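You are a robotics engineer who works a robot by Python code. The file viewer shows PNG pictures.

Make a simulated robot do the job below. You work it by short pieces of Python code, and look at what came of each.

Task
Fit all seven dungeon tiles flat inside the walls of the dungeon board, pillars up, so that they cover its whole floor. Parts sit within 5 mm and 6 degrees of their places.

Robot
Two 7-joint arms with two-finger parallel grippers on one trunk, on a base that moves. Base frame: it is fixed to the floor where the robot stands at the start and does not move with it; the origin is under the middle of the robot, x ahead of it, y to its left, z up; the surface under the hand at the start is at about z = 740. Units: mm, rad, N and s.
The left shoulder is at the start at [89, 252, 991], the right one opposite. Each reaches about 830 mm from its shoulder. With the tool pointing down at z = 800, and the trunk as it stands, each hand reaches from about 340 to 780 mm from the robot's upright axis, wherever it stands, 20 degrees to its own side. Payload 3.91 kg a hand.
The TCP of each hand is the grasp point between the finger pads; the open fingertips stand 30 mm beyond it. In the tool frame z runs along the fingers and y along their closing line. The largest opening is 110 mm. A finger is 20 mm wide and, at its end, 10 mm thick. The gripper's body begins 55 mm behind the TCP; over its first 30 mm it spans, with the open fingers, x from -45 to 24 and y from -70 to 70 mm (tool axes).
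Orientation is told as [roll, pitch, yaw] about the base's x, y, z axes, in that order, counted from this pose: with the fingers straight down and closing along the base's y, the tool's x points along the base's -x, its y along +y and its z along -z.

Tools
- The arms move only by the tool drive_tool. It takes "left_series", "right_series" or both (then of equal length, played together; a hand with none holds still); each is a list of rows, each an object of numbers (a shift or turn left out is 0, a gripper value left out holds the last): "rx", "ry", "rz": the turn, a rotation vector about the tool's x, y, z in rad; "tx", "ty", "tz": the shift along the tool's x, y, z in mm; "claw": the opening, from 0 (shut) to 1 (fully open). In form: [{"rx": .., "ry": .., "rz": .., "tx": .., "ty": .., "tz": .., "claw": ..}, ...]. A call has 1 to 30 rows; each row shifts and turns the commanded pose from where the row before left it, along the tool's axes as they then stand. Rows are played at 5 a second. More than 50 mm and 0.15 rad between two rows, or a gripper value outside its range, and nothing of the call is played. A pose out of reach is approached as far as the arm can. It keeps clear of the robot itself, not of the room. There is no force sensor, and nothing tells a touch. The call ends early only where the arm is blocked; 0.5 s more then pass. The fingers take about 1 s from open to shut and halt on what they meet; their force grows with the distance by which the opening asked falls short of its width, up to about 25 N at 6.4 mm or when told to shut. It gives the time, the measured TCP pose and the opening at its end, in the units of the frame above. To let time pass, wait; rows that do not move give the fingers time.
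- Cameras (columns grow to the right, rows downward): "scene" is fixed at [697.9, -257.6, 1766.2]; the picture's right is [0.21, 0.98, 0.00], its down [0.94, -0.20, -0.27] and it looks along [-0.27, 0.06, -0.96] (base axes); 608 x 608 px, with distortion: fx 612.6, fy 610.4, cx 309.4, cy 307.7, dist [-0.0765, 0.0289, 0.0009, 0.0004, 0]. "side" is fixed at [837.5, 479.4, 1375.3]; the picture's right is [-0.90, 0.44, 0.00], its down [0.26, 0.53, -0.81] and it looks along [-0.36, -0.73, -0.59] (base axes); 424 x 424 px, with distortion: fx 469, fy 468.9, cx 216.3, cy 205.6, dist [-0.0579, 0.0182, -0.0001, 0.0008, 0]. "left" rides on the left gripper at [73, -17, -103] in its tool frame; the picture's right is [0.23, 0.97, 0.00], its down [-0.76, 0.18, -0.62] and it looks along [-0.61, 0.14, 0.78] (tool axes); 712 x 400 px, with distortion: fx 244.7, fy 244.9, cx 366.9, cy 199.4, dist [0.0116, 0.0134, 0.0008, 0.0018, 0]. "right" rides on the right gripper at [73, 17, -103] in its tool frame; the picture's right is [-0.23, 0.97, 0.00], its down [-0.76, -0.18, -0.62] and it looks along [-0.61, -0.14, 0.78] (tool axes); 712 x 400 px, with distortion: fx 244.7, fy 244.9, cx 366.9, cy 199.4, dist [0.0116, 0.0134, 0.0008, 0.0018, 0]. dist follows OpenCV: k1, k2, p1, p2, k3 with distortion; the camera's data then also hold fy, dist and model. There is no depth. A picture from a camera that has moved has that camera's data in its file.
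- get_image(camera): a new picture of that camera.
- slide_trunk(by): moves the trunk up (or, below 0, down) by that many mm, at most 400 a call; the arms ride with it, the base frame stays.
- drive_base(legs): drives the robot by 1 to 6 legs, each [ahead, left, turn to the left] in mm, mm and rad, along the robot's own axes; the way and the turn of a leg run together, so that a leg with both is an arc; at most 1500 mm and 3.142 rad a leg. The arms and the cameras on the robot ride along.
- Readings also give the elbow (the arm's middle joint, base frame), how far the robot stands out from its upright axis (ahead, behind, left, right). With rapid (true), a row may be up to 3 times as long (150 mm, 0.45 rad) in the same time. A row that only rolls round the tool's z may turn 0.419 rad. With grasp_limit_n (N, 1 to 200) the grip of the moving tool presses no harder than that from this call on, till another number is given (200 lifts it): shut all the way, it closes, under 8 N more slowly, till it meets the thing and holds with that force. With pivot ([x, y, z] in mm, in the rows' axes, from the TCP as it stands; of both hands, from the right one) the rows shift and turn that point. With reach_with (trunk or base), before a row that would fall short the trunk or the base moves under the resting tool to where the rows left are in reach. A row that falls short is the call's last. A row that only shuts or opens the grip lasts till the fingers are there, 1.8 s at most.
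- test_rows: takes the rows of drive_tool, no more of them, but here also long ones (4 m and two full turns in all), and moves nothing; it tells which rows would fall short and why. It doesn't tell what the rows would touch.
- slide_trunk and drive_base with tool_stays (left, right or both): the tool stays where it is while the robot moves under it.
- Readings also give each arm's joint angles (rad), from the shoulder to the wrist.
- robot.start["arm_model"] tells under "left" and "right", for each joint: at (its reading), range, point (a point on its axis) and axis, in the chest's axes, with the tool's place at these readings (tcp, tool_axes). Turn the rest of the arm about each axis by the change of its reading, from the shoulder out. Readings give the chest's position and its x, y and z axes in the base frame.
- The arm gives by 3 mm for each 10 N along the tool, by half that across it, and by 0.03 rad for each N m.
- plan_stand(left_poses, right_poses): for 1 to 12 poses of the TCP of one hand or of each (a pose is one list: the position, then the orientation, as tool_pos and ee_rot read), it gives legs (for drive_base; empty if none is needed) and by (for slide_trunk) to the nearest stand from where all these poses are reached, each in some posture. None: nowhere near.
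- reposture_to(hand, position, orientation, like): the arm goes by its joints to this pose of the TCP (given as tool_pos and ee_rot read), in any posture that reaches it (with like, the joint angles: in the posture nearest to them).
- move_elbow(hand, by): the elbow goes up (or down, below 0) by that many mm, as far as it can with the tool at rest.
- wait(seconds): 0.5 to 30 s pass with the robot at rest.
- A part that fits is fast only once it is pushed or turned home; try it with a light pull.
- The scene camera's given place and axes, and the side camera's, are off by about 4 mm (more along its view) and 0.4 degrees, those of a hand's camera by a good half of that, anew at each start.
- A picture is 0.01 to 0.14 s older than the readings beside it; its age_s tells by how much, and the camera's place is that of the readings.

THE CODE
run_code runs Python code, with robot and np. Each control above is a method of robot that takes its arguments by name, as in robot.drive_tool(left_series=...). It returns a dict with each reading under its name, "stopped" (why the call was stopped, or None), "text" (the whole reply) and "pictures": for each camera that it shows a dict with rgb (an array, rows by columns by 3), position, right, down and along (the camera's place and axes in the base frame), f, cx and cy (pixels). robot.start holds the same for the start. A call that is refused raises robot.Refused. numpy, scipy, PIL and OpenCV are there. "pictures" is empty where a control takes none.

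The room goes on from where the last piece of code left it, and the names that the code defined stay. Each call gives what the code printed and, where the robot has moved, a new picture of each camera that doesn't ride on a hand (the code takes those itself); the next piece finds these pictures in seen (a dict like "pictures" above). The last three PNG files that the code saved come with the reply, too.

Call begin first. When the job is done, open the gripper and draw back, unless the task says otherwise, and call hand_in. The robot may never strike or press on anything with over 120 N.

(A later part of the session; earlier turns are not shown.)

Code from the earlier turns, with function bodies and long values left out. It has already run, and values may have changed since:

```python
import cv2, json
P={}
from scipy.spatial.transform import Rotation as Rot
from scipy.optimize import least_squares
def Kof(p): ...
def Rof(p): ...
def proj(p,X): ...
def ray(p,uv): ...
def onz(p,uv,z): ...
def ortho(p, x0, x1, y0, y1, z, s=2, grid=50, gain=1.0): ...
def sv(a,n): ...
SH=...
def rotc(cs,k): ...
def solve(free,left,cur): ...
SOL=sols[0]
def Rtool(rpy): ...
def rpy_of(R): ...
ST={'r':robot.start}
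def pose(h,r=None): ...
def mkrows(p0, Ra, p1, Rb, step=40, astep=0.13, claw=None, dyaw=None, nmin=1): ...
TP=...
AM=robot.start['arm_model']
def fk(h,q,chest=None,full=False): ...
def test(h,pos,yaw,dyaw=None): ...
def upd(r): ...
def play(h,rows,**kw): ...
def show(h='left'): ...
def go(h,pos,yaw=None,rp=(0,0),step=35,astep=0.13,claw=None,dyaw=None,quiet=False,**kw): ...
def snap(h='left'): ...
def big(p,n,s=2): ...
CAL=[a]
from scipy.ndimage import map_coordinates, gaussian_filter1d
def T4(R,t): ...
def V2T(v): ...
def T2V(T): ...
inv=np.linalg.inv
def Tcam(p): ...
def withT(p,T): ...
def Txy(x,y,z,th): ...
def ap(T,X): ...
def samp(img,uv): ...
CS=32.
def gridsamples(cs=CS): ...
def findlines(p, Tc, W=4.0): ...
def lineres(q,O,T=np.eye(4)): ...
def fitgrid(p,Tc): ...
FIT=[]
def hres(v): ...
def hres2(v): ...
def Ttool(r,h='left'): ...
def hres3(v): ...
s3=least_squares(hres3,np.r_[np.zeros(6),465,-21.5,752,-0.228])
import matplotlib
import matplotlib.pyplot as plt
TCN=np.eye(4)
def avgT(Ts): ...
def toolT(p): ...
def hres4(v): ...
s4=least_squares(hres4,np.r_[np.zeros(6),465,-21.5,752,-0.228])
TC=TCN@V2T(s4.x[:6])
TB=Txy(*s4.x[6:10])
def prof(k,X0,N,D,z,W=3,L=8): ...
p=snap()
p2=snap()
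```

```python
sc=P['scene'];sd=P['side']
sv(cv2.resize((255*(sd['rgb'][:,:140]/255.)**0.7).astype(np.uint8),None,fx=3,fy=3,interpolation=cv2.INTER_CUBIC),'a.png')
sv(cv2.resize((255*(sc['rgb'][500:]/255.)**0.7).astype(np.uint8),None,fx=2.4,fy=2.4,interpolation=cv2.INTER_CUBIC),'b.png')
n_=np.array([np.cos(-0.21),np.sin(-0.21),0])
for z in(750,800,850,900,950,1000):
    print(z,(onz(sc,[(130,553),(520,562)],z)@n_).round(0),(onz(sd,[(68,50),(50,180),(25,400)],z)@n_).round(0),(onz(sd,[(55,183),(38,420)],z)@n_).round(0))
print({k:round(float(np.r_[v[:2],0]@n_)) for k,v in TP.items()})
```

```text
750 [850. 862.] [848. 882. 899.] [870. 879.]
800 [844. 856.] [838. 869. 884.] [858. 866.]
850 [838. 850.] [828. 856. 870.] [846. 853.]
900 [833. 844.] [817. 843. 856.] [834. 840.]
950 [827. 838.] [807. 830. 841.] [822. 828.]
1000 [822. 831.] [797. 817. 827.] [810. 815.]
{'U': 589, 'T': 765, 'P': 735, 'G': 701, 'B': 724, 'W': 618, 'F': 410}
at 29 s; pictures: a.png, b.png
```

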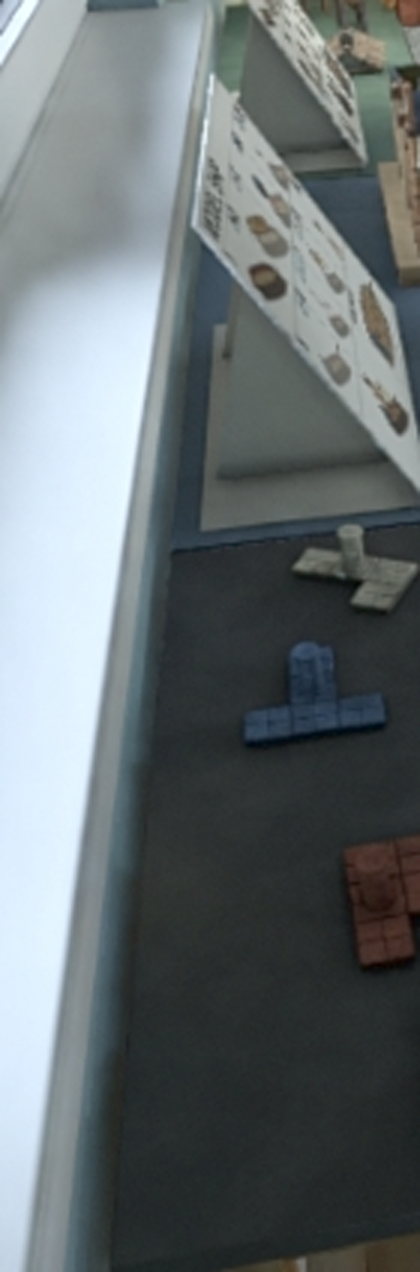

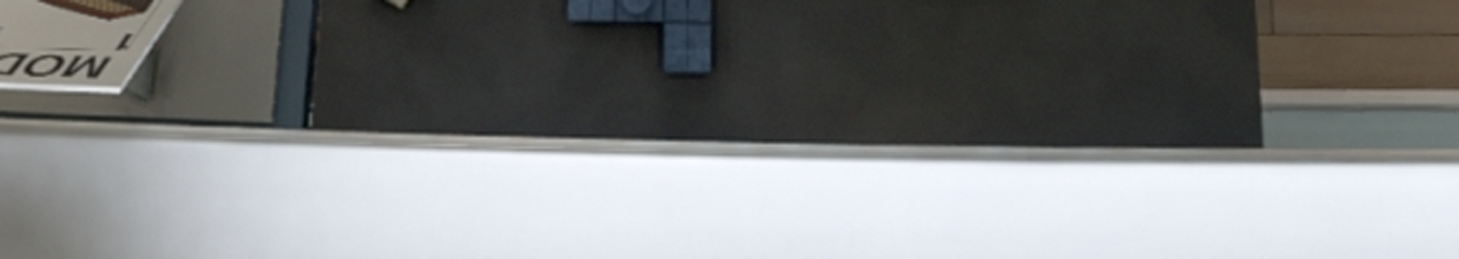

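```python
def chest_at(bx,by,hd):
    Rz=Rot.from_rotvec([0,0,hd]).as_matrix(); return (np.array([bx,by,0])+Rz@np.array([70,0.7,1002]),Rz@np.array(robot.start['chest axes']).T)
lo,hi=np.array(AM['left']['range']).T
def ik(pos,yaw,chest,rp=(0,0),q0=None):
    q0=np.array([2.4,0.2,-1.6,1.7,-1.38,1.52,np.clip(yaw-1.6,-2.9,2.9)]) if q0 is None else q0
    Rt=Rtool([*rp,yaw])
    def f(q):
        p,R=fk('left',q,chest); return np.r_[p-pos,Rot.from_matrix(R@Rt.T).as_rotvec()*300,(q-q0)[:6]*[3,1,3,1,1,1]]
    s=least_squares(f,q0,bounds=(lo,hi)); return s.x,np.linalg.norm(s.fun[:6])
PL={n:ap(TB,[(o[0]-2)*CS,(o[1]-3)*CS,0]) for n,(o,k) in SOL.items()}
print({k:v.round(1) for k,v in PL.items()})
for n,st in [('G',(30,-30,-0.5)),('G',(60,-100,-0.4)),('P',(60,-150,-0.5)),('P',(60,-230,-0.4)),('T',(40,-400,-0.5)),('B',(0,-480,-0.5)),('W',(0,-330,-0.4)),('U',(0,-330,-0.4)),('F',(-50,-330,-0.4))]:
    ch=chest_at(*st); sh=ch[0]+ch[1]@[20,252,0]
    print(n,st,'depth',round(np.r_[st[:2],0]@n_),'sh',sh.round())
    for nm,xy in(('pick',TP[n][:2]),('place',PL[n][:2])):
        q,e=ik(np.r_[xy,800],-0.23,ch); print('  ',nm,round(np.linalg.norm(np.array(xy)-sh[:2])),q.round(2),round(e,1))
p0,Ra=pose('right'); rows=mkrows(p0,Ra,np.array([180,-500,1050.]),Rtool([0,0,-0.5])); print(robot.test_rows(right_series=rows)['text'])
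```

```text
{'B': array([ 411.8, -107.6,  752.2]), 'W': array([426.8, -45.4, 752.2]), 'P': array([418. ,  55.5, 752.2]), 'G': array([472.8,   9.4, 752.2]), 'F': array([481.5, -91.4, 752.2]), 'T': array([496.5, -29.2, 752.2]), 'U': array([518.9,  64.2, 752.2])}
G (30, -30, -0.5) depth 36 sh [227. 150. 990.]
   pick 511 [ 2.28  0.96 -1.69  1.49 -1.52  1.52 -2.34] 0.0
   place 284 [ 2.31  1.1  -1.69  2.42 -1.56  1.52 -1.56] 0.0
G (60, -100, -0.4) depth 80 sh [238.  99. 990.]
   pick 490 [ 2.29  1.01 -1.69  1.6  -1.53  1.52 -2.38] 0.0
   place 252 [ 2.31  1.19 -1.69  2.51 -1.56  1.53 -1.66] 3.7
P (60, -150, -0.5) depth 90 sh [257.  30. 990.]
   pick 492 [ 2.29  0.96 -1.69  1.59 -1.52  1.52 -2.25] 0.0
   place 163 [ 2.45  1.82 -1.8   2.51 -1.46  1.66 -2.16] 78.4
P (60, -230, -0.4) depth 107 sh [238. -31. 990.]
   pick 496 [ 2.29  0.98 -1.69  1.57 -1.52  1.52 -2.39] 0.0
   place 200 [ 2.43  2.02 -1.74  2.51 -1.51  1.69 -2.46] 47.4
T (40, -400, -0.5) depth 123 sh [ 237. -220.  990.]
   pick 488 [ 2.29  1.03 -1.69  1.61 -1.53  1.52 -2.3 ] 0.0
   place 322 [ 2.35  2.2  -1.64  2.28 -1.61  1.67 -2.79] 0.0
B (0, -480, -0.5) depth 100 sh [ 197. -300.  990.]
   pick 475 [ 2.29  0.92 -1.69  1.67 -1.52  1.51 -2.13] 0.0
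   place 288 [ 2.36  2.35 -1.63  2.4  -1.61  1.69 -2.82] 0.0
W (0, -330, -0.4) depth 69 sh [ 178. -131.  990.]
   pick 423 [ 2.3   0.93 -1.69  1.9  -1.53  1.51 -2.01] 0.0
   place 263 [ 2.33  1.88 -1.67  2.49 -1.58  1.61 -2.37] 0.0
U (0, -330, -0.4) depth 69 sh [ 178. -131.  990.]
   pick 432 [ 2.3   0.61 -1.69  1.86 -1.51  1.49 -1.73] 0.0
   place 393 [ 2.34  1.87 -1.67  2.02 -1.59  1.61 -2.83] 0.0
F (-50, -330, -0.4) depth 20 sh [ 128. -131.  990.]
   pick 315 [ 2.32  0.65 -1.69  2.31 -1.54  1.47 -1.32] 0.0
   place 356 [ 2.31  1.53 -1.69  2.16 -1.57  1.56 -2.34] 0.0
every row is in reach
at 29 s; pictures: scene, side
```

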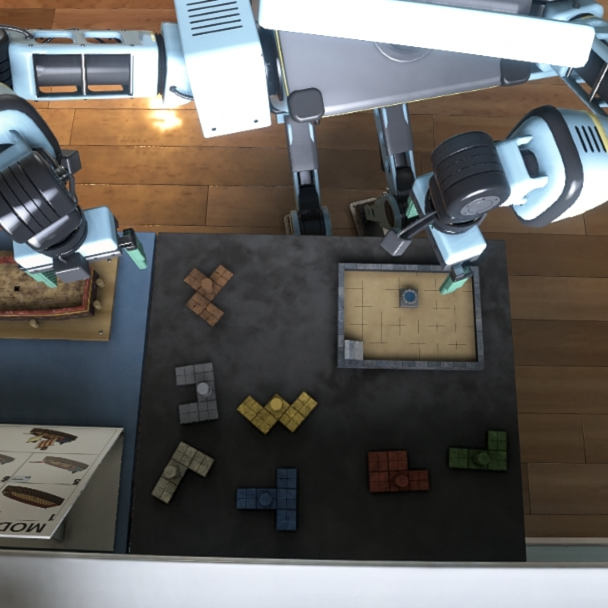

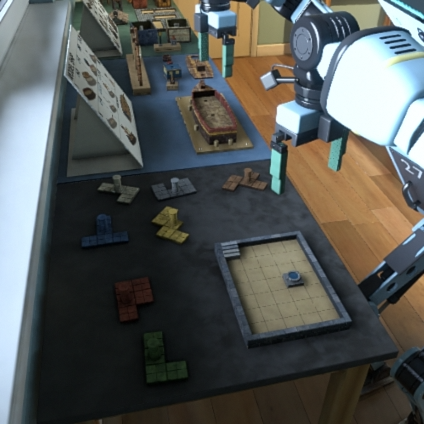

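```python
r=go('right',[180,-500,1050],-0.5)
r=go('left',[430,0,980],0.3,dyaw=0.3-ST['yaw']); ST['yaw']=0.3
def base(): return np.array(ST['r']['robot x, y, heading'])
def drive_to(x,y,hd,**kw):
    b=base(); d=Rot.from_rotvec([0,0,-b[2]]).apply([x-b[0],y-b[1],0])
    legs=[]
    if np.hypot(d[0],d[1])>8: legs.append([float(d[0]),float(d[1]),0.])
    if abs(hd-b[2])>0.02: legs.append([0.,0.,float(hd-b[2])])
    y0=rpy_of(pose('left')[1])[2]
    r=upd(robot.drive_base(legs=legs,**kw)); print('base',base(),r['stands out'])
    dy=rpy_of(pose('left')[1])[2]-y0; ST['yaw']+=(dy+np.pi)%(2*np.pi)-np.pi
    show(); return r
r=drive_to(0,-40,-0.45); print(r['text'])
pr=snap('right'); big(pr,'a.png')
```

```text
right [179.5, -502.1, 1050.4] [  0.23   0.   -28.59] w 109.9 q [1.744, 2.37, -0.555, 2.135, -0.892, 1.915, -2.587] t 30.8
left [430.8, -0.9, 979.0] [ 0.06 -0.17 16.9 ] w 110.1 q [2.52, 0.234, -1.389, 1.744, -1.22, 1.761, -1.274] t 33.4
base [ -8.    -39.7    -0.446] [490.0, 321.0, 359.0, 576.0]
left [386.1, -222.0, 978.8] [ 0.11 -0.23 -8.42] w 110.1 q [2.519, 0.234, -1.388, 1.745, -1.22, 1.763, -1.272] t 35.8
t: 35.8
left_tool_pos: [386.1, -222.0, 978.8]
left_ee_rot: [0.002, -0.004, -0.147]
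left_width: 110.1
left_joint angles: [2.519, 0.234, -1.388, 1.745, -1.22, 1.763, -1.272]
left_elbow: [488.7, 63.3, 1100.2]
right_tool_pos: [-55.1, -569.0, 1050.1]
right_ee_rot: [0.002, 0.0, -0.94]
right_width: 109.9
right_joint angles: [1.738, 2.37, -0.545, 2.128, -0.888, 1.92, -2.587]
right_elbow: [-310.9, -441.8, 1117.2]
trunk travel left (down, up): [-251.0, 263.0]
robot x, y, heading: [-8.0, -39.7, -0.446]
stands out: [490.0, 321.0, 359.0, 576.0]
chest position: [63.3, -69.8, 1005.0]
chest axes: [[0.7297, -0.3459, -0.5898], [0.4282, 0.9037, -0.0001], [0.533, -0.2525, 0.8075]]
at 36 s; pictures: scene, side, a.png
```

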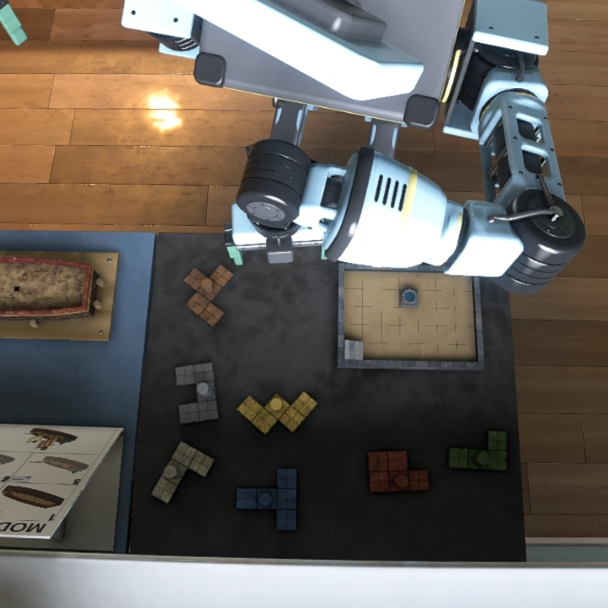

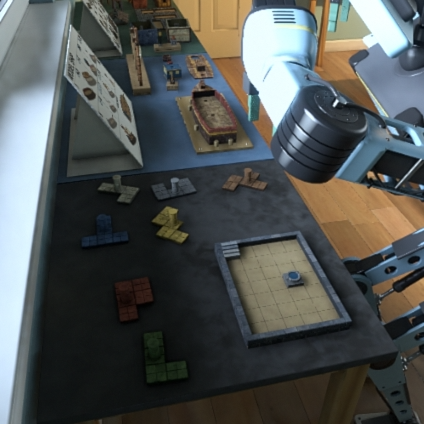

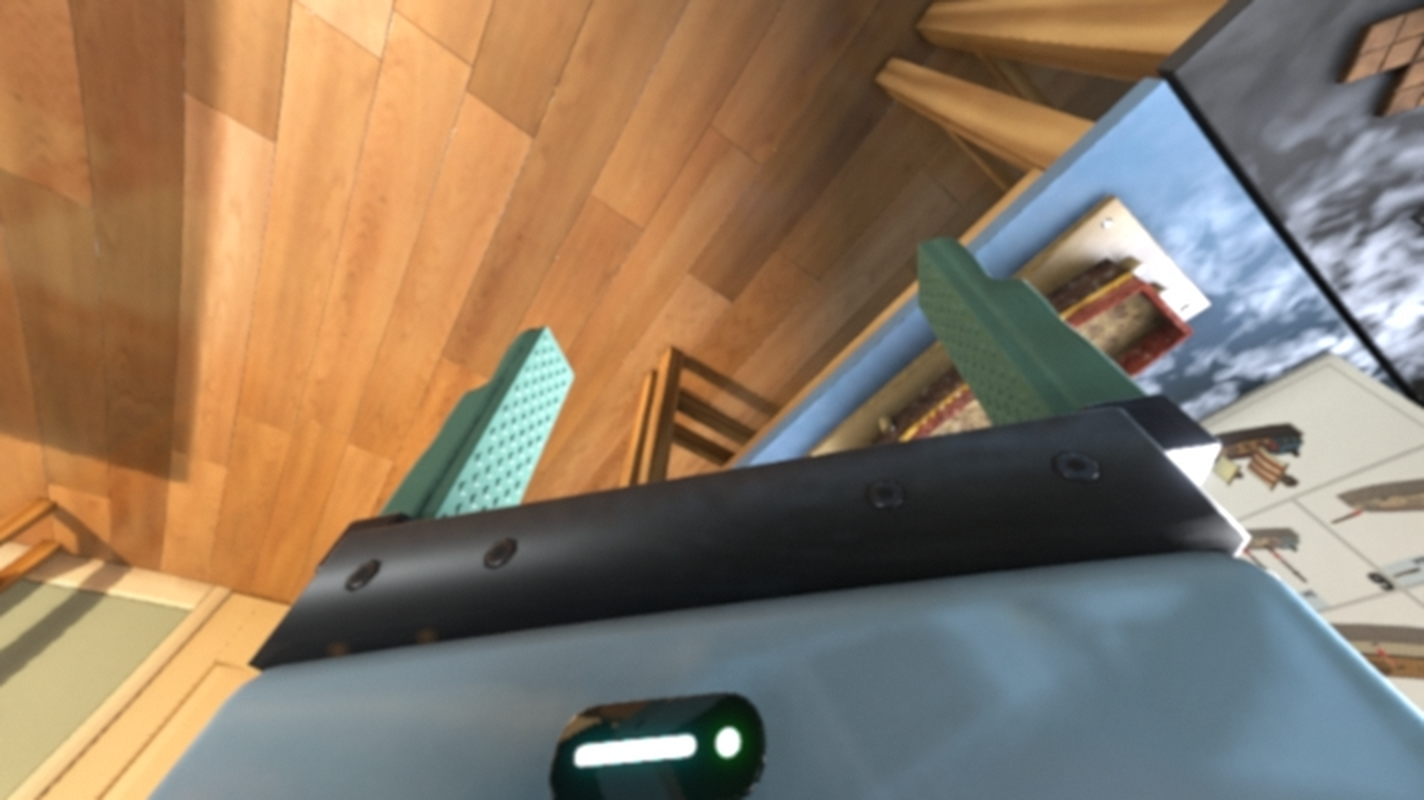

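```python
def mv(pos,yaw=None,settle=0.5,**kw):
    if yaw is None: yaw=ST['yaw']
    r=go('left',pos,yaw,dyaw=yaw-ST['yaw'],quiet=True,**kw)
    ym=rpy_of(pose('left')[1])[2]; ST['yaw']=yaw+((ym-yaw+np.pi)%(2*np.pi)-np.pi)
    if settle: upd(robot.wait(seconds=settle))
    show()
    e=np.linalg.norm(pose('left')[0]-pos)
    if r.get('stopped') or e>8: raise RuntimeError('short: %.1f %s'%(e,r['text'][:600]))
    return r
def camT(p): return toolT(p)@TC
def cc(p): return withT(p,camT(p))
GV=[]
mv([600,-20,930],-0.23); g0=snap()
for pos,yaw in [([700,20,870],-0.23),([715,25,850],0.5),([718,25,850],1.34)]:
    mv(pos,yaw); GV.append(snap())
sv(cv2.resize(np.vstack([p['rgb'][:260,150:600] for p in GV]),None,fx=2,fy=2,interpolation=cv2.INTER_CUBIC),'a.png')
sv(np.hstack([ortho(cc(p),660,780,-50,100,756,3.4,gain=1.5) for p in GV]),'b.png')
```

```text
left [600.2, -18.9, 929.6] [  0.    -0.06 -13.29] w 110.1 q [2.421, 0.864, -1.487, 1.712, -1.393, 1.796, -2.058] t 38.6
left [696.4, 20.4, 872.0] [ -0.17   0.06 -12.95] w 110.1 q [2.313, 0.85, -1.546, 1.375, -1.515, 1.693, -2.393] t 40.6
left [718.9, 25.3, 848.2] [ 0.17 -0.17 28.36] w 110.1 q [2.267, 0.819, -1.546, 1.276, -1.55, 1.658, -1.744] t 42.7
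left [717.6, 25.1, 849.6] [-0.17 -0.34 76.83] w 110.1 q [2.276, 0.824, -1.559, 1.286, -1.545, 1.649, -0.892] t 44.9
at 45 s; pictures: scene, side, a.png, b.png
```

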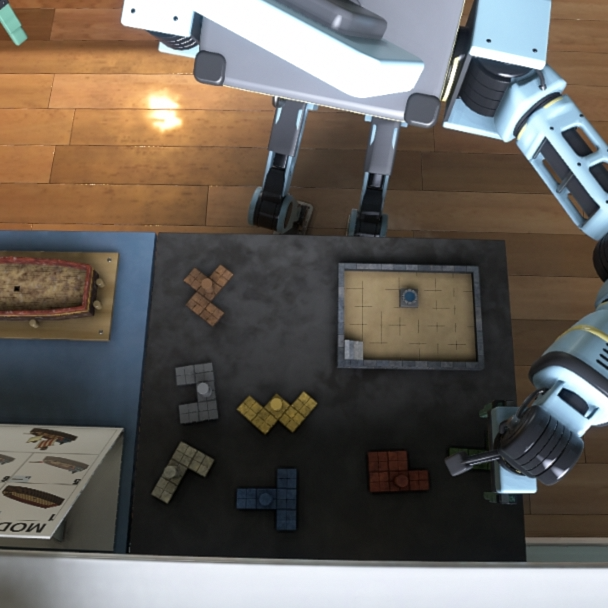

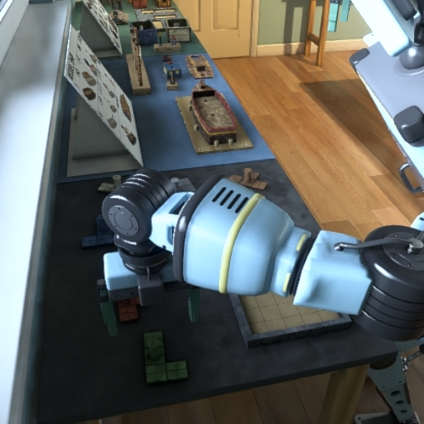

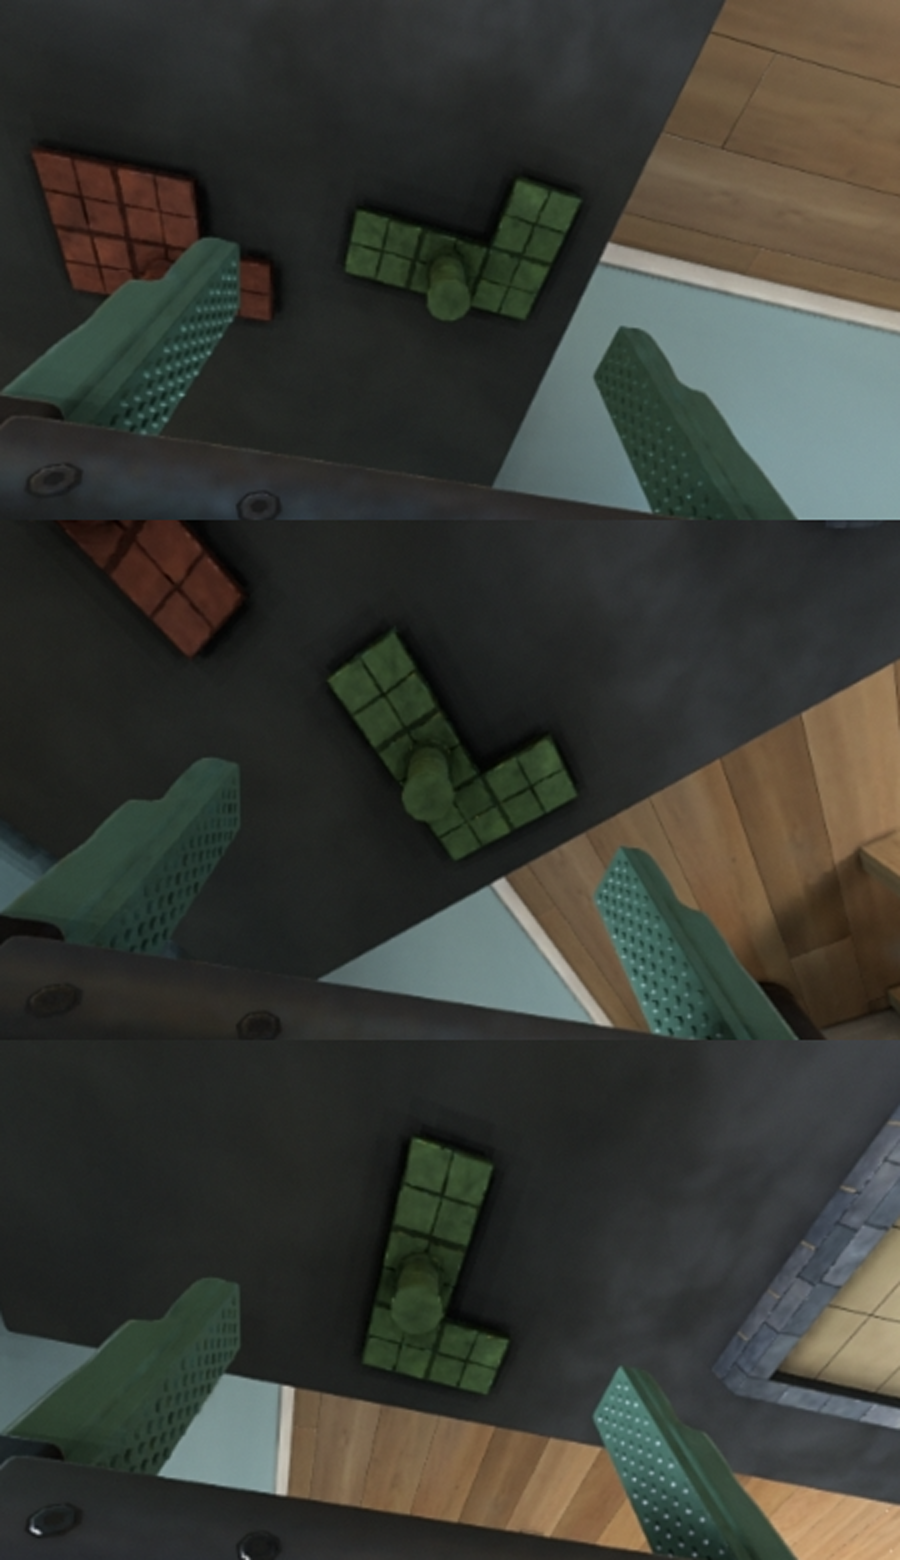

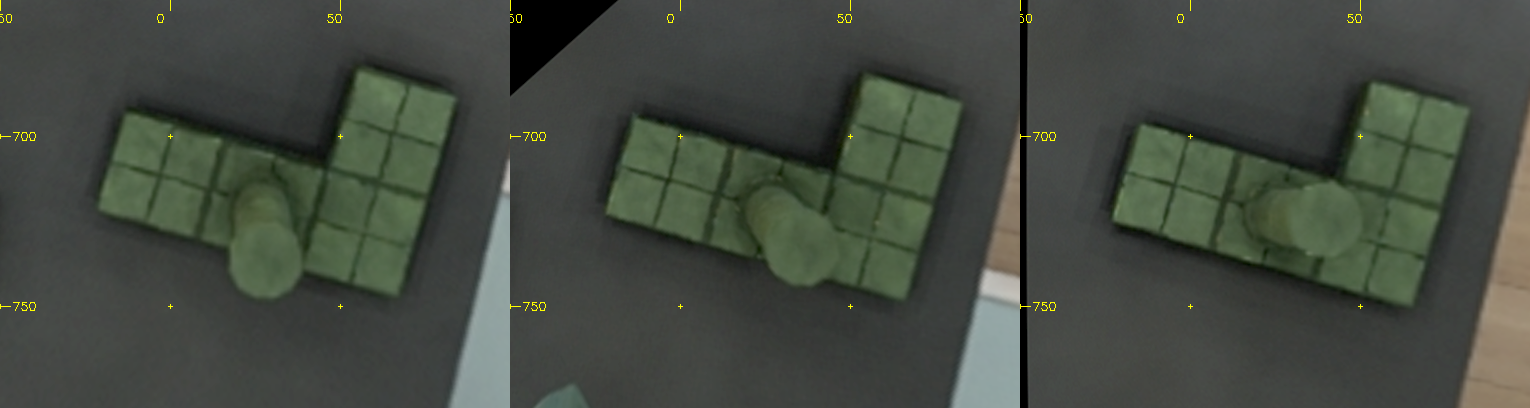

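```python
import itertools
def outline(n,d=0.6):
    cs=set(SH[n]); E=[]
    for r,c in cs:
        for N in((1,0),(-1,0),(0,1),(0,-1)):
            if (r+N[0],c+N[1]) in cs: continue
            D=(-N[1],N[0]); m=np.array([r,c])*CS+np.array(N)*(CS/2-d); ends=[]
            for s in(-1,1):
                nb=(r+s*D[0],c+s*D[1])
                if nb not in cs: L=CS/2-d
                elif (nb[0]+N[0],nb[1]+N[1]) in cs: L=CS/2+d
                else: L=CS/2
                ends.append(m+s*L*np.array(D))
            E.append((ends[0],ends[1],np.array(N,float)))
    return E
def edgesamples(n,d=0.6,fr=(0.16,0.33,0.67,0.84)):
    S=[]
    for a,b,N in outline(n,d):
        D=(b-a)/np.linalg.norm(b-a)
        for f in fr: S.append(np.r_[a+(b-a)*f,0,D,0,N,0])
    return np.array(S)
def findedge(q,T,S,W,pol=1,mode='lum',thr=3,L=1.8,sig=2):
    # S rows: X(3) D(3) N(3) in frame T; pol=+1: inner side brighter
    ts=np.arange(-W-0.5,W+0.51,0.1); al=np.linspace(-L,L,5)
    PT=S[:,None,None,:3]+S[:,None,None,6:9]*ts[None,:,None,None]+S[:,None,None,3:6]*al[None,None,:,None]
    uv=proj(q,ap(T,PT)); H,Wd=q['rgb'].shape[:2]
    ok=((uv[...,0]>1)&(uv[...,0]<Wd-2)&(uv[...,1]>1)&(uv[...,1]<H-2)).all((1,2))
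    if 'mask' in q:
        u=np.clip(uv.round().astype(int),0,[Wd-1,H-1]); ok&=~q['mask'][u[...,1],u[...,0]].any((1,2))
    rgb=q['rgb'].astype(float)
    if mode=='lum':
        g=-np.gradient(gaussian_filter1d(samp(rgb.mean(2),uv).mean(2),sig,axis=1,mode='nearest'),axis=1)*10
        g=g*pol if pol else abs(g)
    else:
        pr=np.stack([samp(rgb[...,k],uv).mean(2) for k in range(3)],-1)
        g=np.linalg.norm(np.gradient(gaussian_filter1d(pr,sig,axis=1,mode='nearest'),axis=1),axis=2)*10/1.73
    out=[]
    for k in np.where(ok)[0]:
        i=g[k].argmax()
        if i<3 or i>len(ts)-4 or g[k,i]<thr: continue
        t=ts[i]+0.05*(g[k,i-1]-g[k,i+1])/(g[k,i-1]-2*g[k,i]+g[k,i+1])
        out.append(np.r_[S[k,:6],proj(q,ap(T,S[k,:3]+S[k,6:9]*t)),t,g[k,i],S[k,6:9]])
    return np.array(out).reshape(-1,13)
def hullmask(q,pts,m=None,grow=1):
    if m is None: m=np.zeros(q['rgb'].shape[:2],np.uint8)
    uv=proj(q,pts); uv=uv[uv[:,0]>-5000]
    if len(uv)>2:
        h=cv2.convexHull(np.clip(uv,-3000,3000).round().astype(np.int32)); cv2.fillConvexPoly(m,h,1); cv2.polylines(m,[h],True,1,2*grow+1)
    return m
PH,PR=32.,9.5
def pillarpts(h=None,r=None):
    h=h or PH; r=r or PR
    a=np.linspace(0,2*np.pi,24); return np.vstack([np.c_[r*np.cos(a),r*np.sin(a),a*0+z] for z in(0,h)])
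def boxpts(x,y,z): return np.array(list(itertools.product(x,y,z)),float)
def gripmask(p,m=None):
    q=withT(p,TC); w=p['r']['left_width']/2+0.5
    for s in(-1,1):
        m=hullmask(q,boxpts((-11,11),(s*(w-1),s*(w+11)),(31,0)),m,2)
        m=hullmask(q,boxpts((-13,13),(s*(w-1),s*(w+18)),(12,-55)),m,2)
    cv2.fillPoly(m,[np.array([(60,290),(150,200),(575,265),(712,400),(0,400)])],1)
    return m
def fittile(views,n,x0,fixz=False,d=0.6):
    x=np.array(x0,float); S=edgesamples(n,d)
    for W in(6,3,1.5):
        T=Txy(*x); Os=[]
        for p in views:
            q=cc(p); q['mask']=hullmask(q,ap(T,pillarpts()),gripmask(p))>0
            Os.append((q,findedge(q,T,S,W)))
        s=least_squares(lambda v:np.r_[np.concatenate([lineres(q,O,Txy(*v)) for q,O in Os]),(v[2]-x0[2])*(100 if fixz else 0.01)],x,loss='soft_l1',f_scale=0.4,x_scale=[1,1,1,.02]); x=s.x
    print(n,'fit',x[:3].round(2),np.degrees(x[3]).round(2),'n',[len(O) for q,O in Os],'res',np.median(abs(s.fun)).round(2))
    return x,Os
def draw(q,T,n,s=3,box=None,extra=None,gam=0.7,d=0.6):
    im=cv2.resize((255*(q['rgb']/255.)**gam).astype(np.uint8),None,fx=s,fy=s,interpolation=cv2.INTER_CUBIC)
    def ln(X,col):
        uv=((proj(q,X)+0.5)*s-0.5)*16; cv2.polylines(im,[uv.round().astype(np.int32)],False,col,1,cv2.LINE_AA,4)
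    for a,b,N in outline(n,d): ln(ap(T,np.c_[np.linspace(a,b,4),np.zeros(4)]),(255,0,255))
    ln(ap(T,pillarpts()[24:]),(0,255,255))
    for X,col in extra or []: ln(X,col)
    if box is None:
        c=proj(q,T[:3,3]); box=(max(0,int(c[1])-110),int(c[1])+80,max(0,int(c[0])-140),int(c[0])+140)
    return im[box[0]*s:box[1]*s,box[2]*s:box[3]*s]
xG,Os=fittile(GV,'G',[722,26,756,np.radians(-15)])
for p in GV: fittile([p],'G',xG)
play('left',[{'claw':0.3}]); upd(robot.wait(seconds=0.5)); p=snap(); show()
sv(np.vstack([draw(cc(p_),Txy(*xG),'G',box=(40,200,240,500)) for p_ in GV]),'a.png')
q=withT(p,TC); im=cv2.resize(p['rgb'],None,fx=3,fy=3,interpolation=cv2.INTER_CUBIC); w=p['r']['left_width']/2
for X in boxpts((-10,10),(-w,w,-w-10,w+10),(30,0)):
    u=(proj(q,X)+.5)*3-.5; cv2.circle(im,tuple(int(v) for v in u),2,(255,0,0) if X[2]==30 else (255,255,0),-1)
sv(im[100:800,700:1500],'b.png')
```

```text
G fit [723.41  27.78 748.98] -16.19 n [36, 36, 38] res 0.2
G fit [723.16  27.12 748.95] -16.33 n [36] res 0.12
G fit [723.53  28.04 748.85] -16.13 n [36] res 0.13
G fit [723.5   27.94 748.87] -16.25 n [38] res 0.11
left [717.7, 25.1, 849.8] [-1.700e-01  6.000e-02  7.683e+01] w 33.1 q [2.274, 0.826, -1.557, 1.286, -1.543, 1.648, -0.894] t 46.4
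at 46 s; pictures: scene, side, a.png, b.png
```

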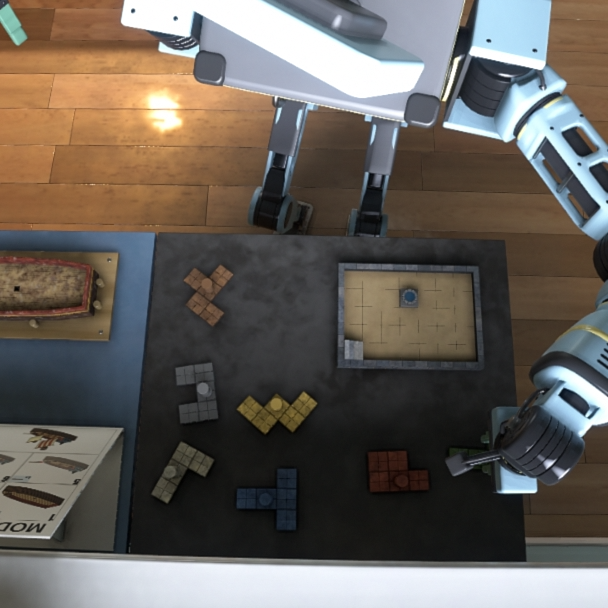

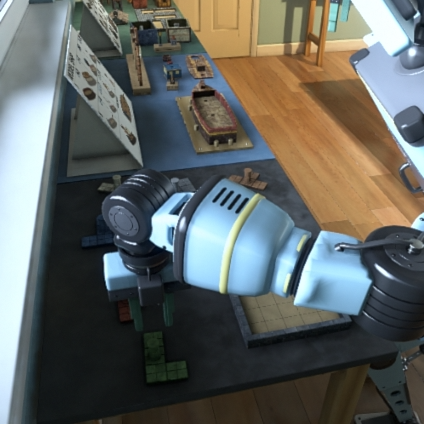

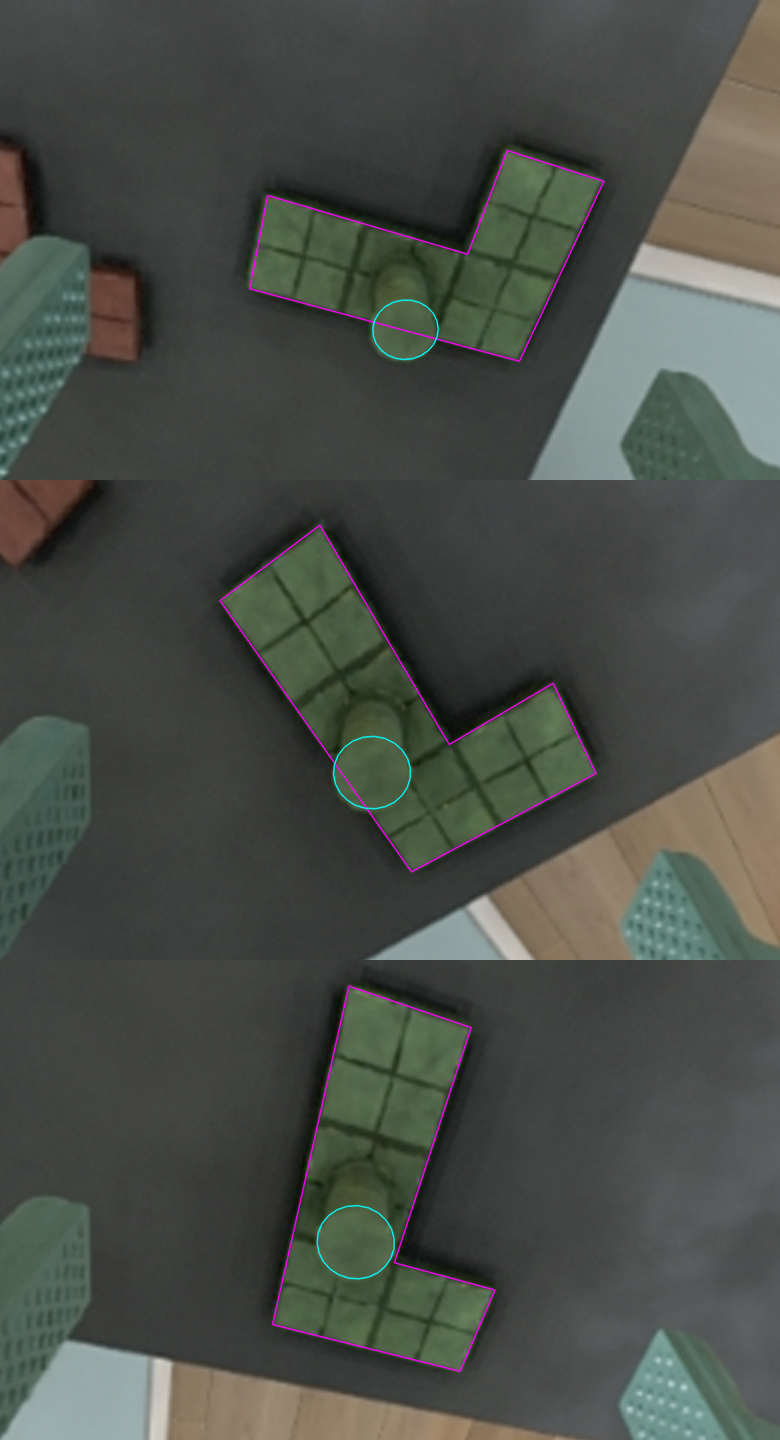

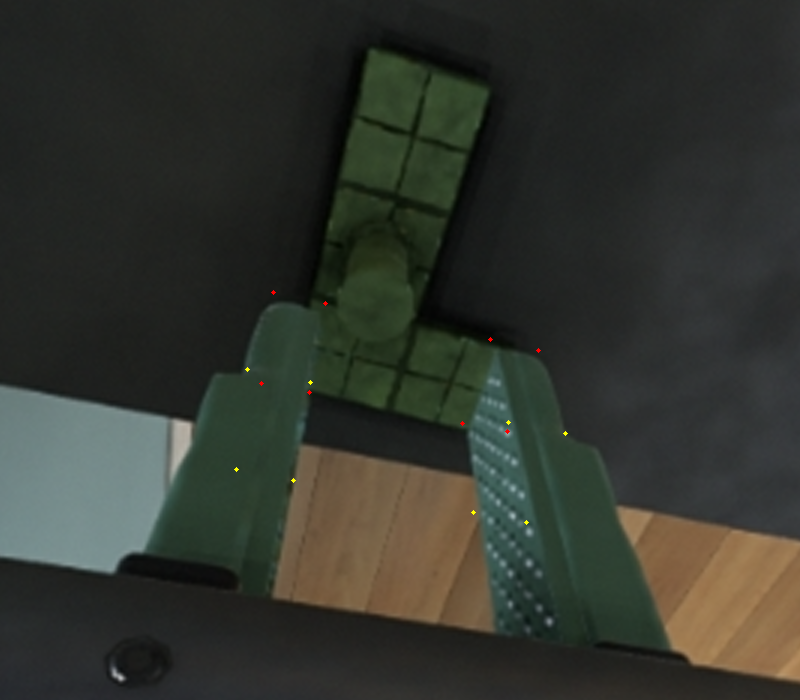

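```python
PH,PR=33.,9.8
def crop(p,s=3,box=(0,260,200,560),gam=0.7):
    return cv2.resize((255*(p['rgb'][box[0]:box[1],box[2]:box[3]]/255.)**gam).astype(np.uint8),None,fx=s,fy=s,interpolation=cv2.INTER_CUBIC)
mv([xG[0],xG[1],820],1.34,step=15); p1=snap(); x1,_=fittile([p1],'G',xG)
print('tile in tool',(inv(toolT(p1))@Txy(*x1))[:3,3].round(2))
mv([xG[0],xG[1],787],1.34,step=10); p2=snap(); x2,_=fittile([p2],'G',xG)
print('tile in tool',(inv(toolT(p2))@Txy(*x2))[:3,3].round(2))
sv(np.vstack([draw(cc(p1),Txy(*x1),'G',box=(0,230,200,560)),draw(cc(p2),Txy(*x2),'G',box=(0,230,200,560))]),'a.png')
```

```text
left [720.9, 28.8, 820.5] [ 0.17  0.17 76.66] w 33.1 q [2.225, 0.824, -1.564, 1.267, -1.557, 1.602, -0.915] t 47.9
G fit [723.55  27.61 748.58] -16.88 n [21] res 0.16
tile in tool [-0.24 -1.93 72.33]
left [723.8, 26.3, 786.5] [ 0.17  0.17 76.66] w 33.1 q [2.168, 0.813, -1.573, 1.248, -1.58, 1.541, -0.922] t 49.5
G fit [723.12  27.75 748.67] -16.88 n [17] res 0.17
tile in tool [-1.66  1.03 37.75]
at 50 s; pictures: scene, side, a.png
```

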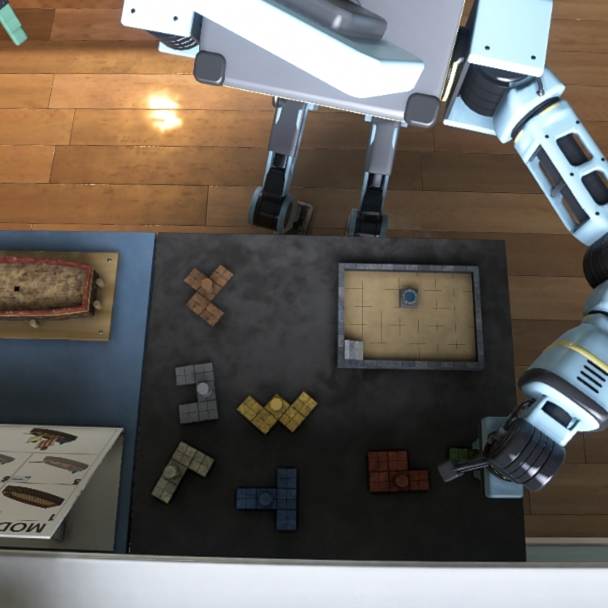

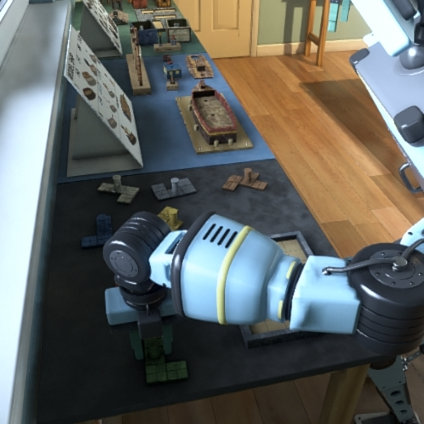

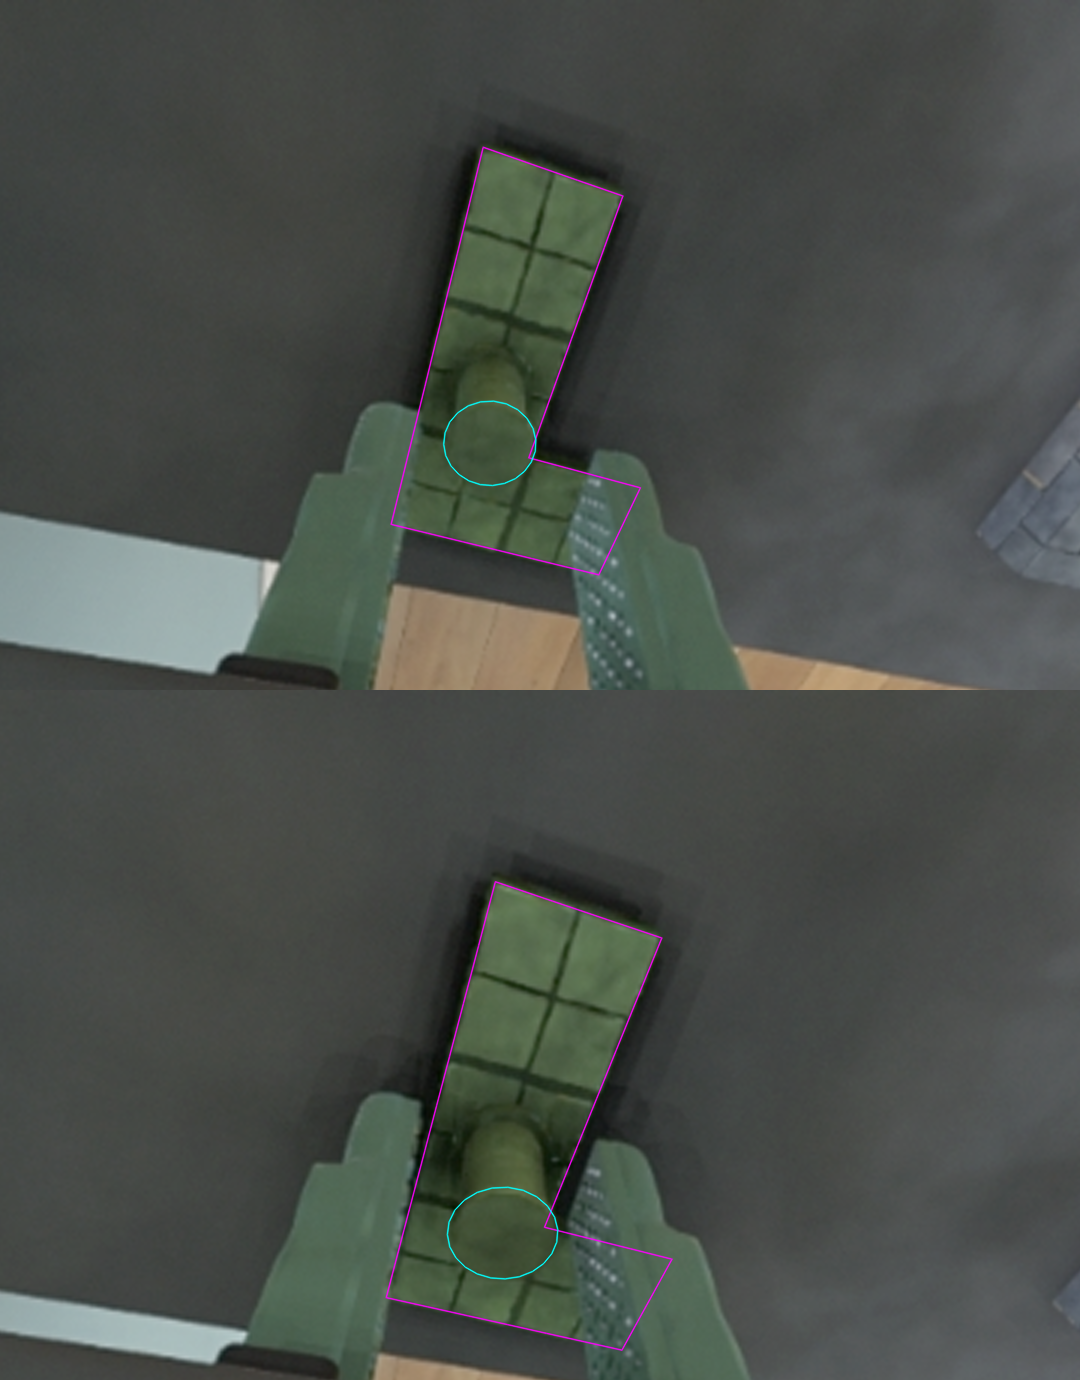

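```python
def row(t=(0,0,0),w=(0,0,0),**k): return dict(tx=float(t[0]),ty=float(t[1]),tz=float(t[2]),rx=float(w[0]),ry=float(w[1]),rz=float(w[2]),**k)
import io,contextlib
def quietly(f,*a,**k):
    with contextlib.redirect_stdout(io.StringIO()): return f(*a,**k)
def tileintool(n,x):
    p=snap(); x_,_=quietly(fittile,[p],n,x); return inv(toolT(p))@Txy(*x_),p,x_
Tt,p,x_=tileintool('G',x2); print(Tt[:3,3].round(2))
for i in range(5):
    d=Tt[:3,3]-[0,0,38]
    play('left',[row(d)]); upd(robot.wait(seconds=0.6))
    T2,p,x_=tileintool('G',x2); print('cmd',d.round(2),'moved',(Tt[:3,3]-T2[:3,3]).round(2),'now',T2[:3,3].round(2),p['r']['left_tool_pos'],p['r']['left_joint angles']); Tt=T2
```

```text
[-1.66  1.03 37.76]
cmd [-1.66  1.03 -0.24] moved [-2.09  1.07  0.96] now [ 0.43 -0.04 36.8 ] [724.2, 29.3, 787.1] [2.166, 0.82, -1.573, 1.255, -1.581, 1.539, -0.922]
cmd [ 0.43 -0.04 -1.2 ] moved [ 0.04 -0.12 -1.9 ] now [ 0.39  0.08 38.7 ] [725.0, 28.2, 788.8] [2.168, 0.82, -1.571, 1.255, -1.58, 1.545, -0.922]
cmd [0.39 0.08 0.7 ] moved [ 1.08 -0.94 -0.09] now [-0.69  1.02 38.79] [723.8, 27.2, 787.0] [2.168, 0.815, -1.571, 1.25, -1.58, 1.545, -0.923]
cmd [-0.69  1.02  0.79] moved [-1.08 -0.02  1.03] now [ 0.39  1.04 37.76] [723.9, 27.8, 787.0] [2.166, 0.817, -1.571, 1.25, -1.581, 1.543, -0.925]
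cmd [ 0.39  1.04 -0.24] moved [0.94 2.2  0.02] now [-0.56 -1.17 37.75] [722.1, 28.5, 785.5] [2.166, 0.82, -1.571, 1.262, -1.581, 1.543, -0.916]
at 55 s; pictures: scene, side
```

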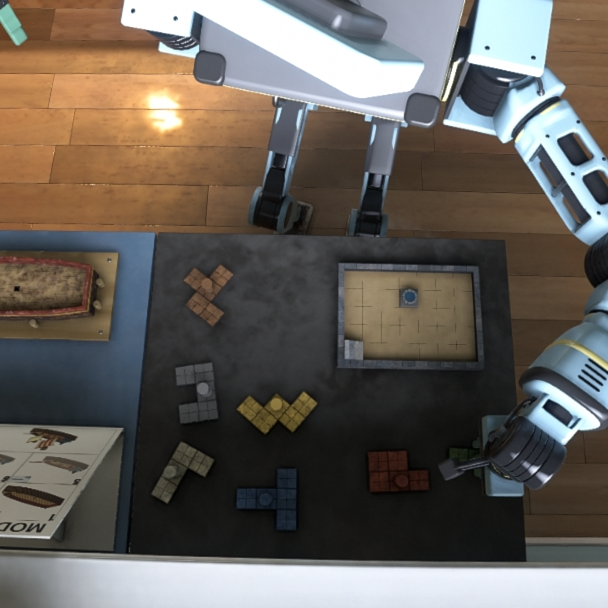

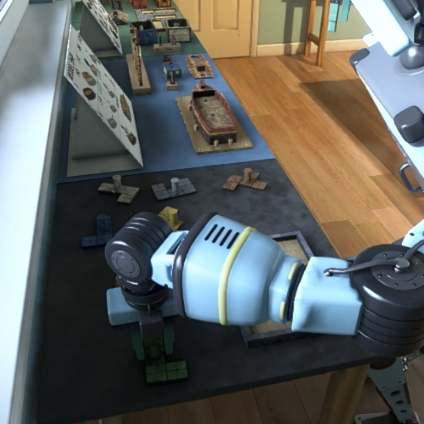

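```python
r=upd(robot.drive_tool(left_series=[{'claw':0.0}],grasp_limit_n=20)); upd(robot.wait(seconds=0.7)); show()
pa=snap()
mv([723,28,850],step=15); pb=snap()
sv(np.vstack([crop(pa,box=(0,230,200,560)),crop(pb,box=(0,230,200,560))]),'a.png')
```

```text
left [722.0, 28.1, 785.6] [ 0.29 -0.29 76.78] w 17.8 q [2.168, 0.819, -1.573, 1.262, -1.585, 1.546, -0.915] t 56.7
left [723.0, 30.2, 850.3] [-0.4   0.11 76.89] w 0.0 q [2.302, 0.827, -1.581, 1.267, -1.527, 1.642, -0.916] t 58.8
at 59 s; pictures: scene, side, a.png
```

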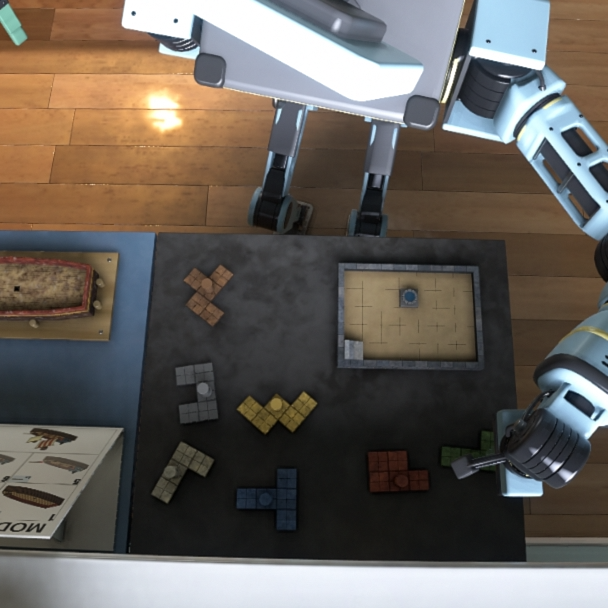

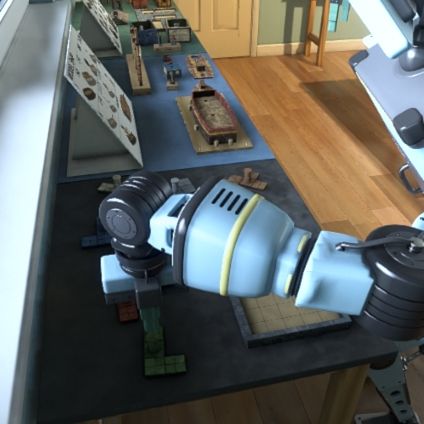

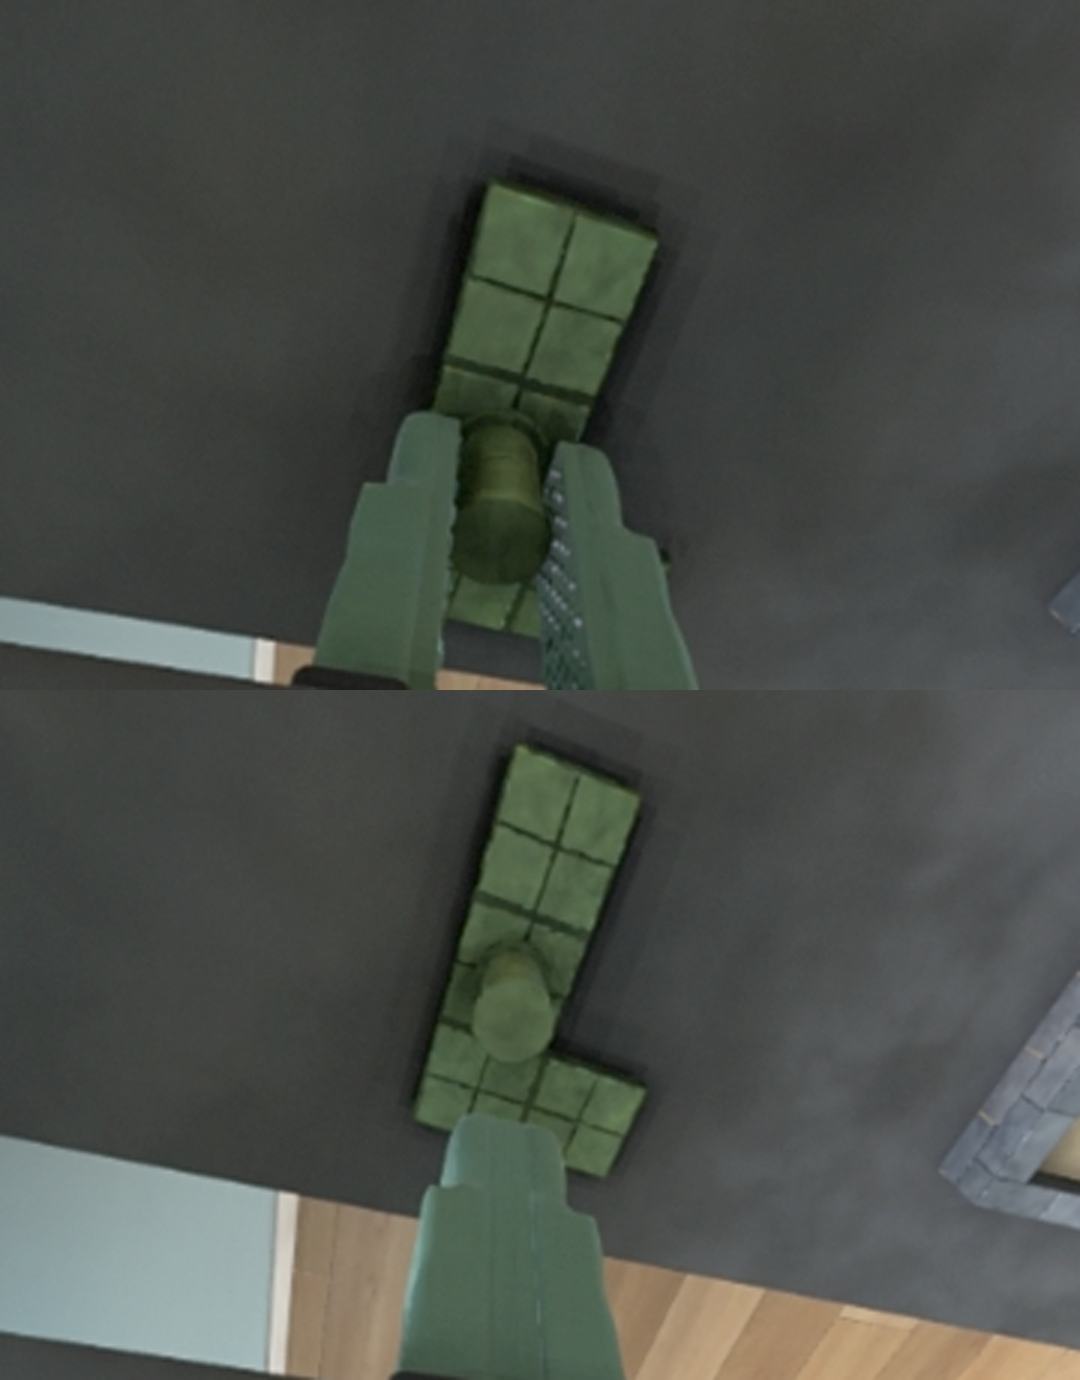

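```python
xa,_=fittile([pa],'G',x2); print((inv(toolT(pa))@Txy(*xa))[:3,3].round(2))
xb,_=fittile([pb],'G',[720,16,749,np.radians(-18)]); xb,_=fittile([pb],'G',xb)
sv(draw(cc(pb),Txy(*xb),'G',box=(0,230,200,560)),'a.png')
sv(cv2.resize((255*(pa['rgb'][120:230,300:440]/255.)**0.6).astype(np.uint8),None,fx=8,fy=8,interpolation=cv2.INTER_CUBIC),'b.png')
# finger seen in the finger's inner plane (tool x,z), jaws open
pf=CAL[9]; q=withT(pf,TC); ims=[]
for yy in(55,-55):
    xs=np.arange(-25,25,0.125); zs=np.arange(-45,45,0.125)
    X=np.stack([xs[None,:]+0*zs[:,None],np.full((len(zs),len(xs)),yy),zs[:,None]+0*xs[None,:]],-1); uv=proj(q,X).astype(np.float32)
    o=cv2.remap(pf['rgb'],uv[...,0],uv[...,1],cv2.INTER_CUBIC)
    for z in range(-40,41,10):
        for x in(-10,0,10): cv2.drawMarker(o,(int((x+25)*8),int((z+45)*8)),(255,0,0),cv2.MARKER_CROSS,6,1)
        cv2.putText(o,str(z),(2,int((z+45)*8)),0,0.5,(255,255,0),1)
    ims.append(o)
sv(np.hstack(ims),'c.png')
```

```text
G fit [722.32  27.89 748.06] -17.24 n [13] res 0.2
[-0.7  -0.16 38.18]
G fit [719.95  15.01 747.85] -18.57 n [27] res 0.08
G fit [719.95  15.01 747.85] -18.57 n [27] res 0.08
at 59 s; pictures: a.png, b.png, c.png
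```

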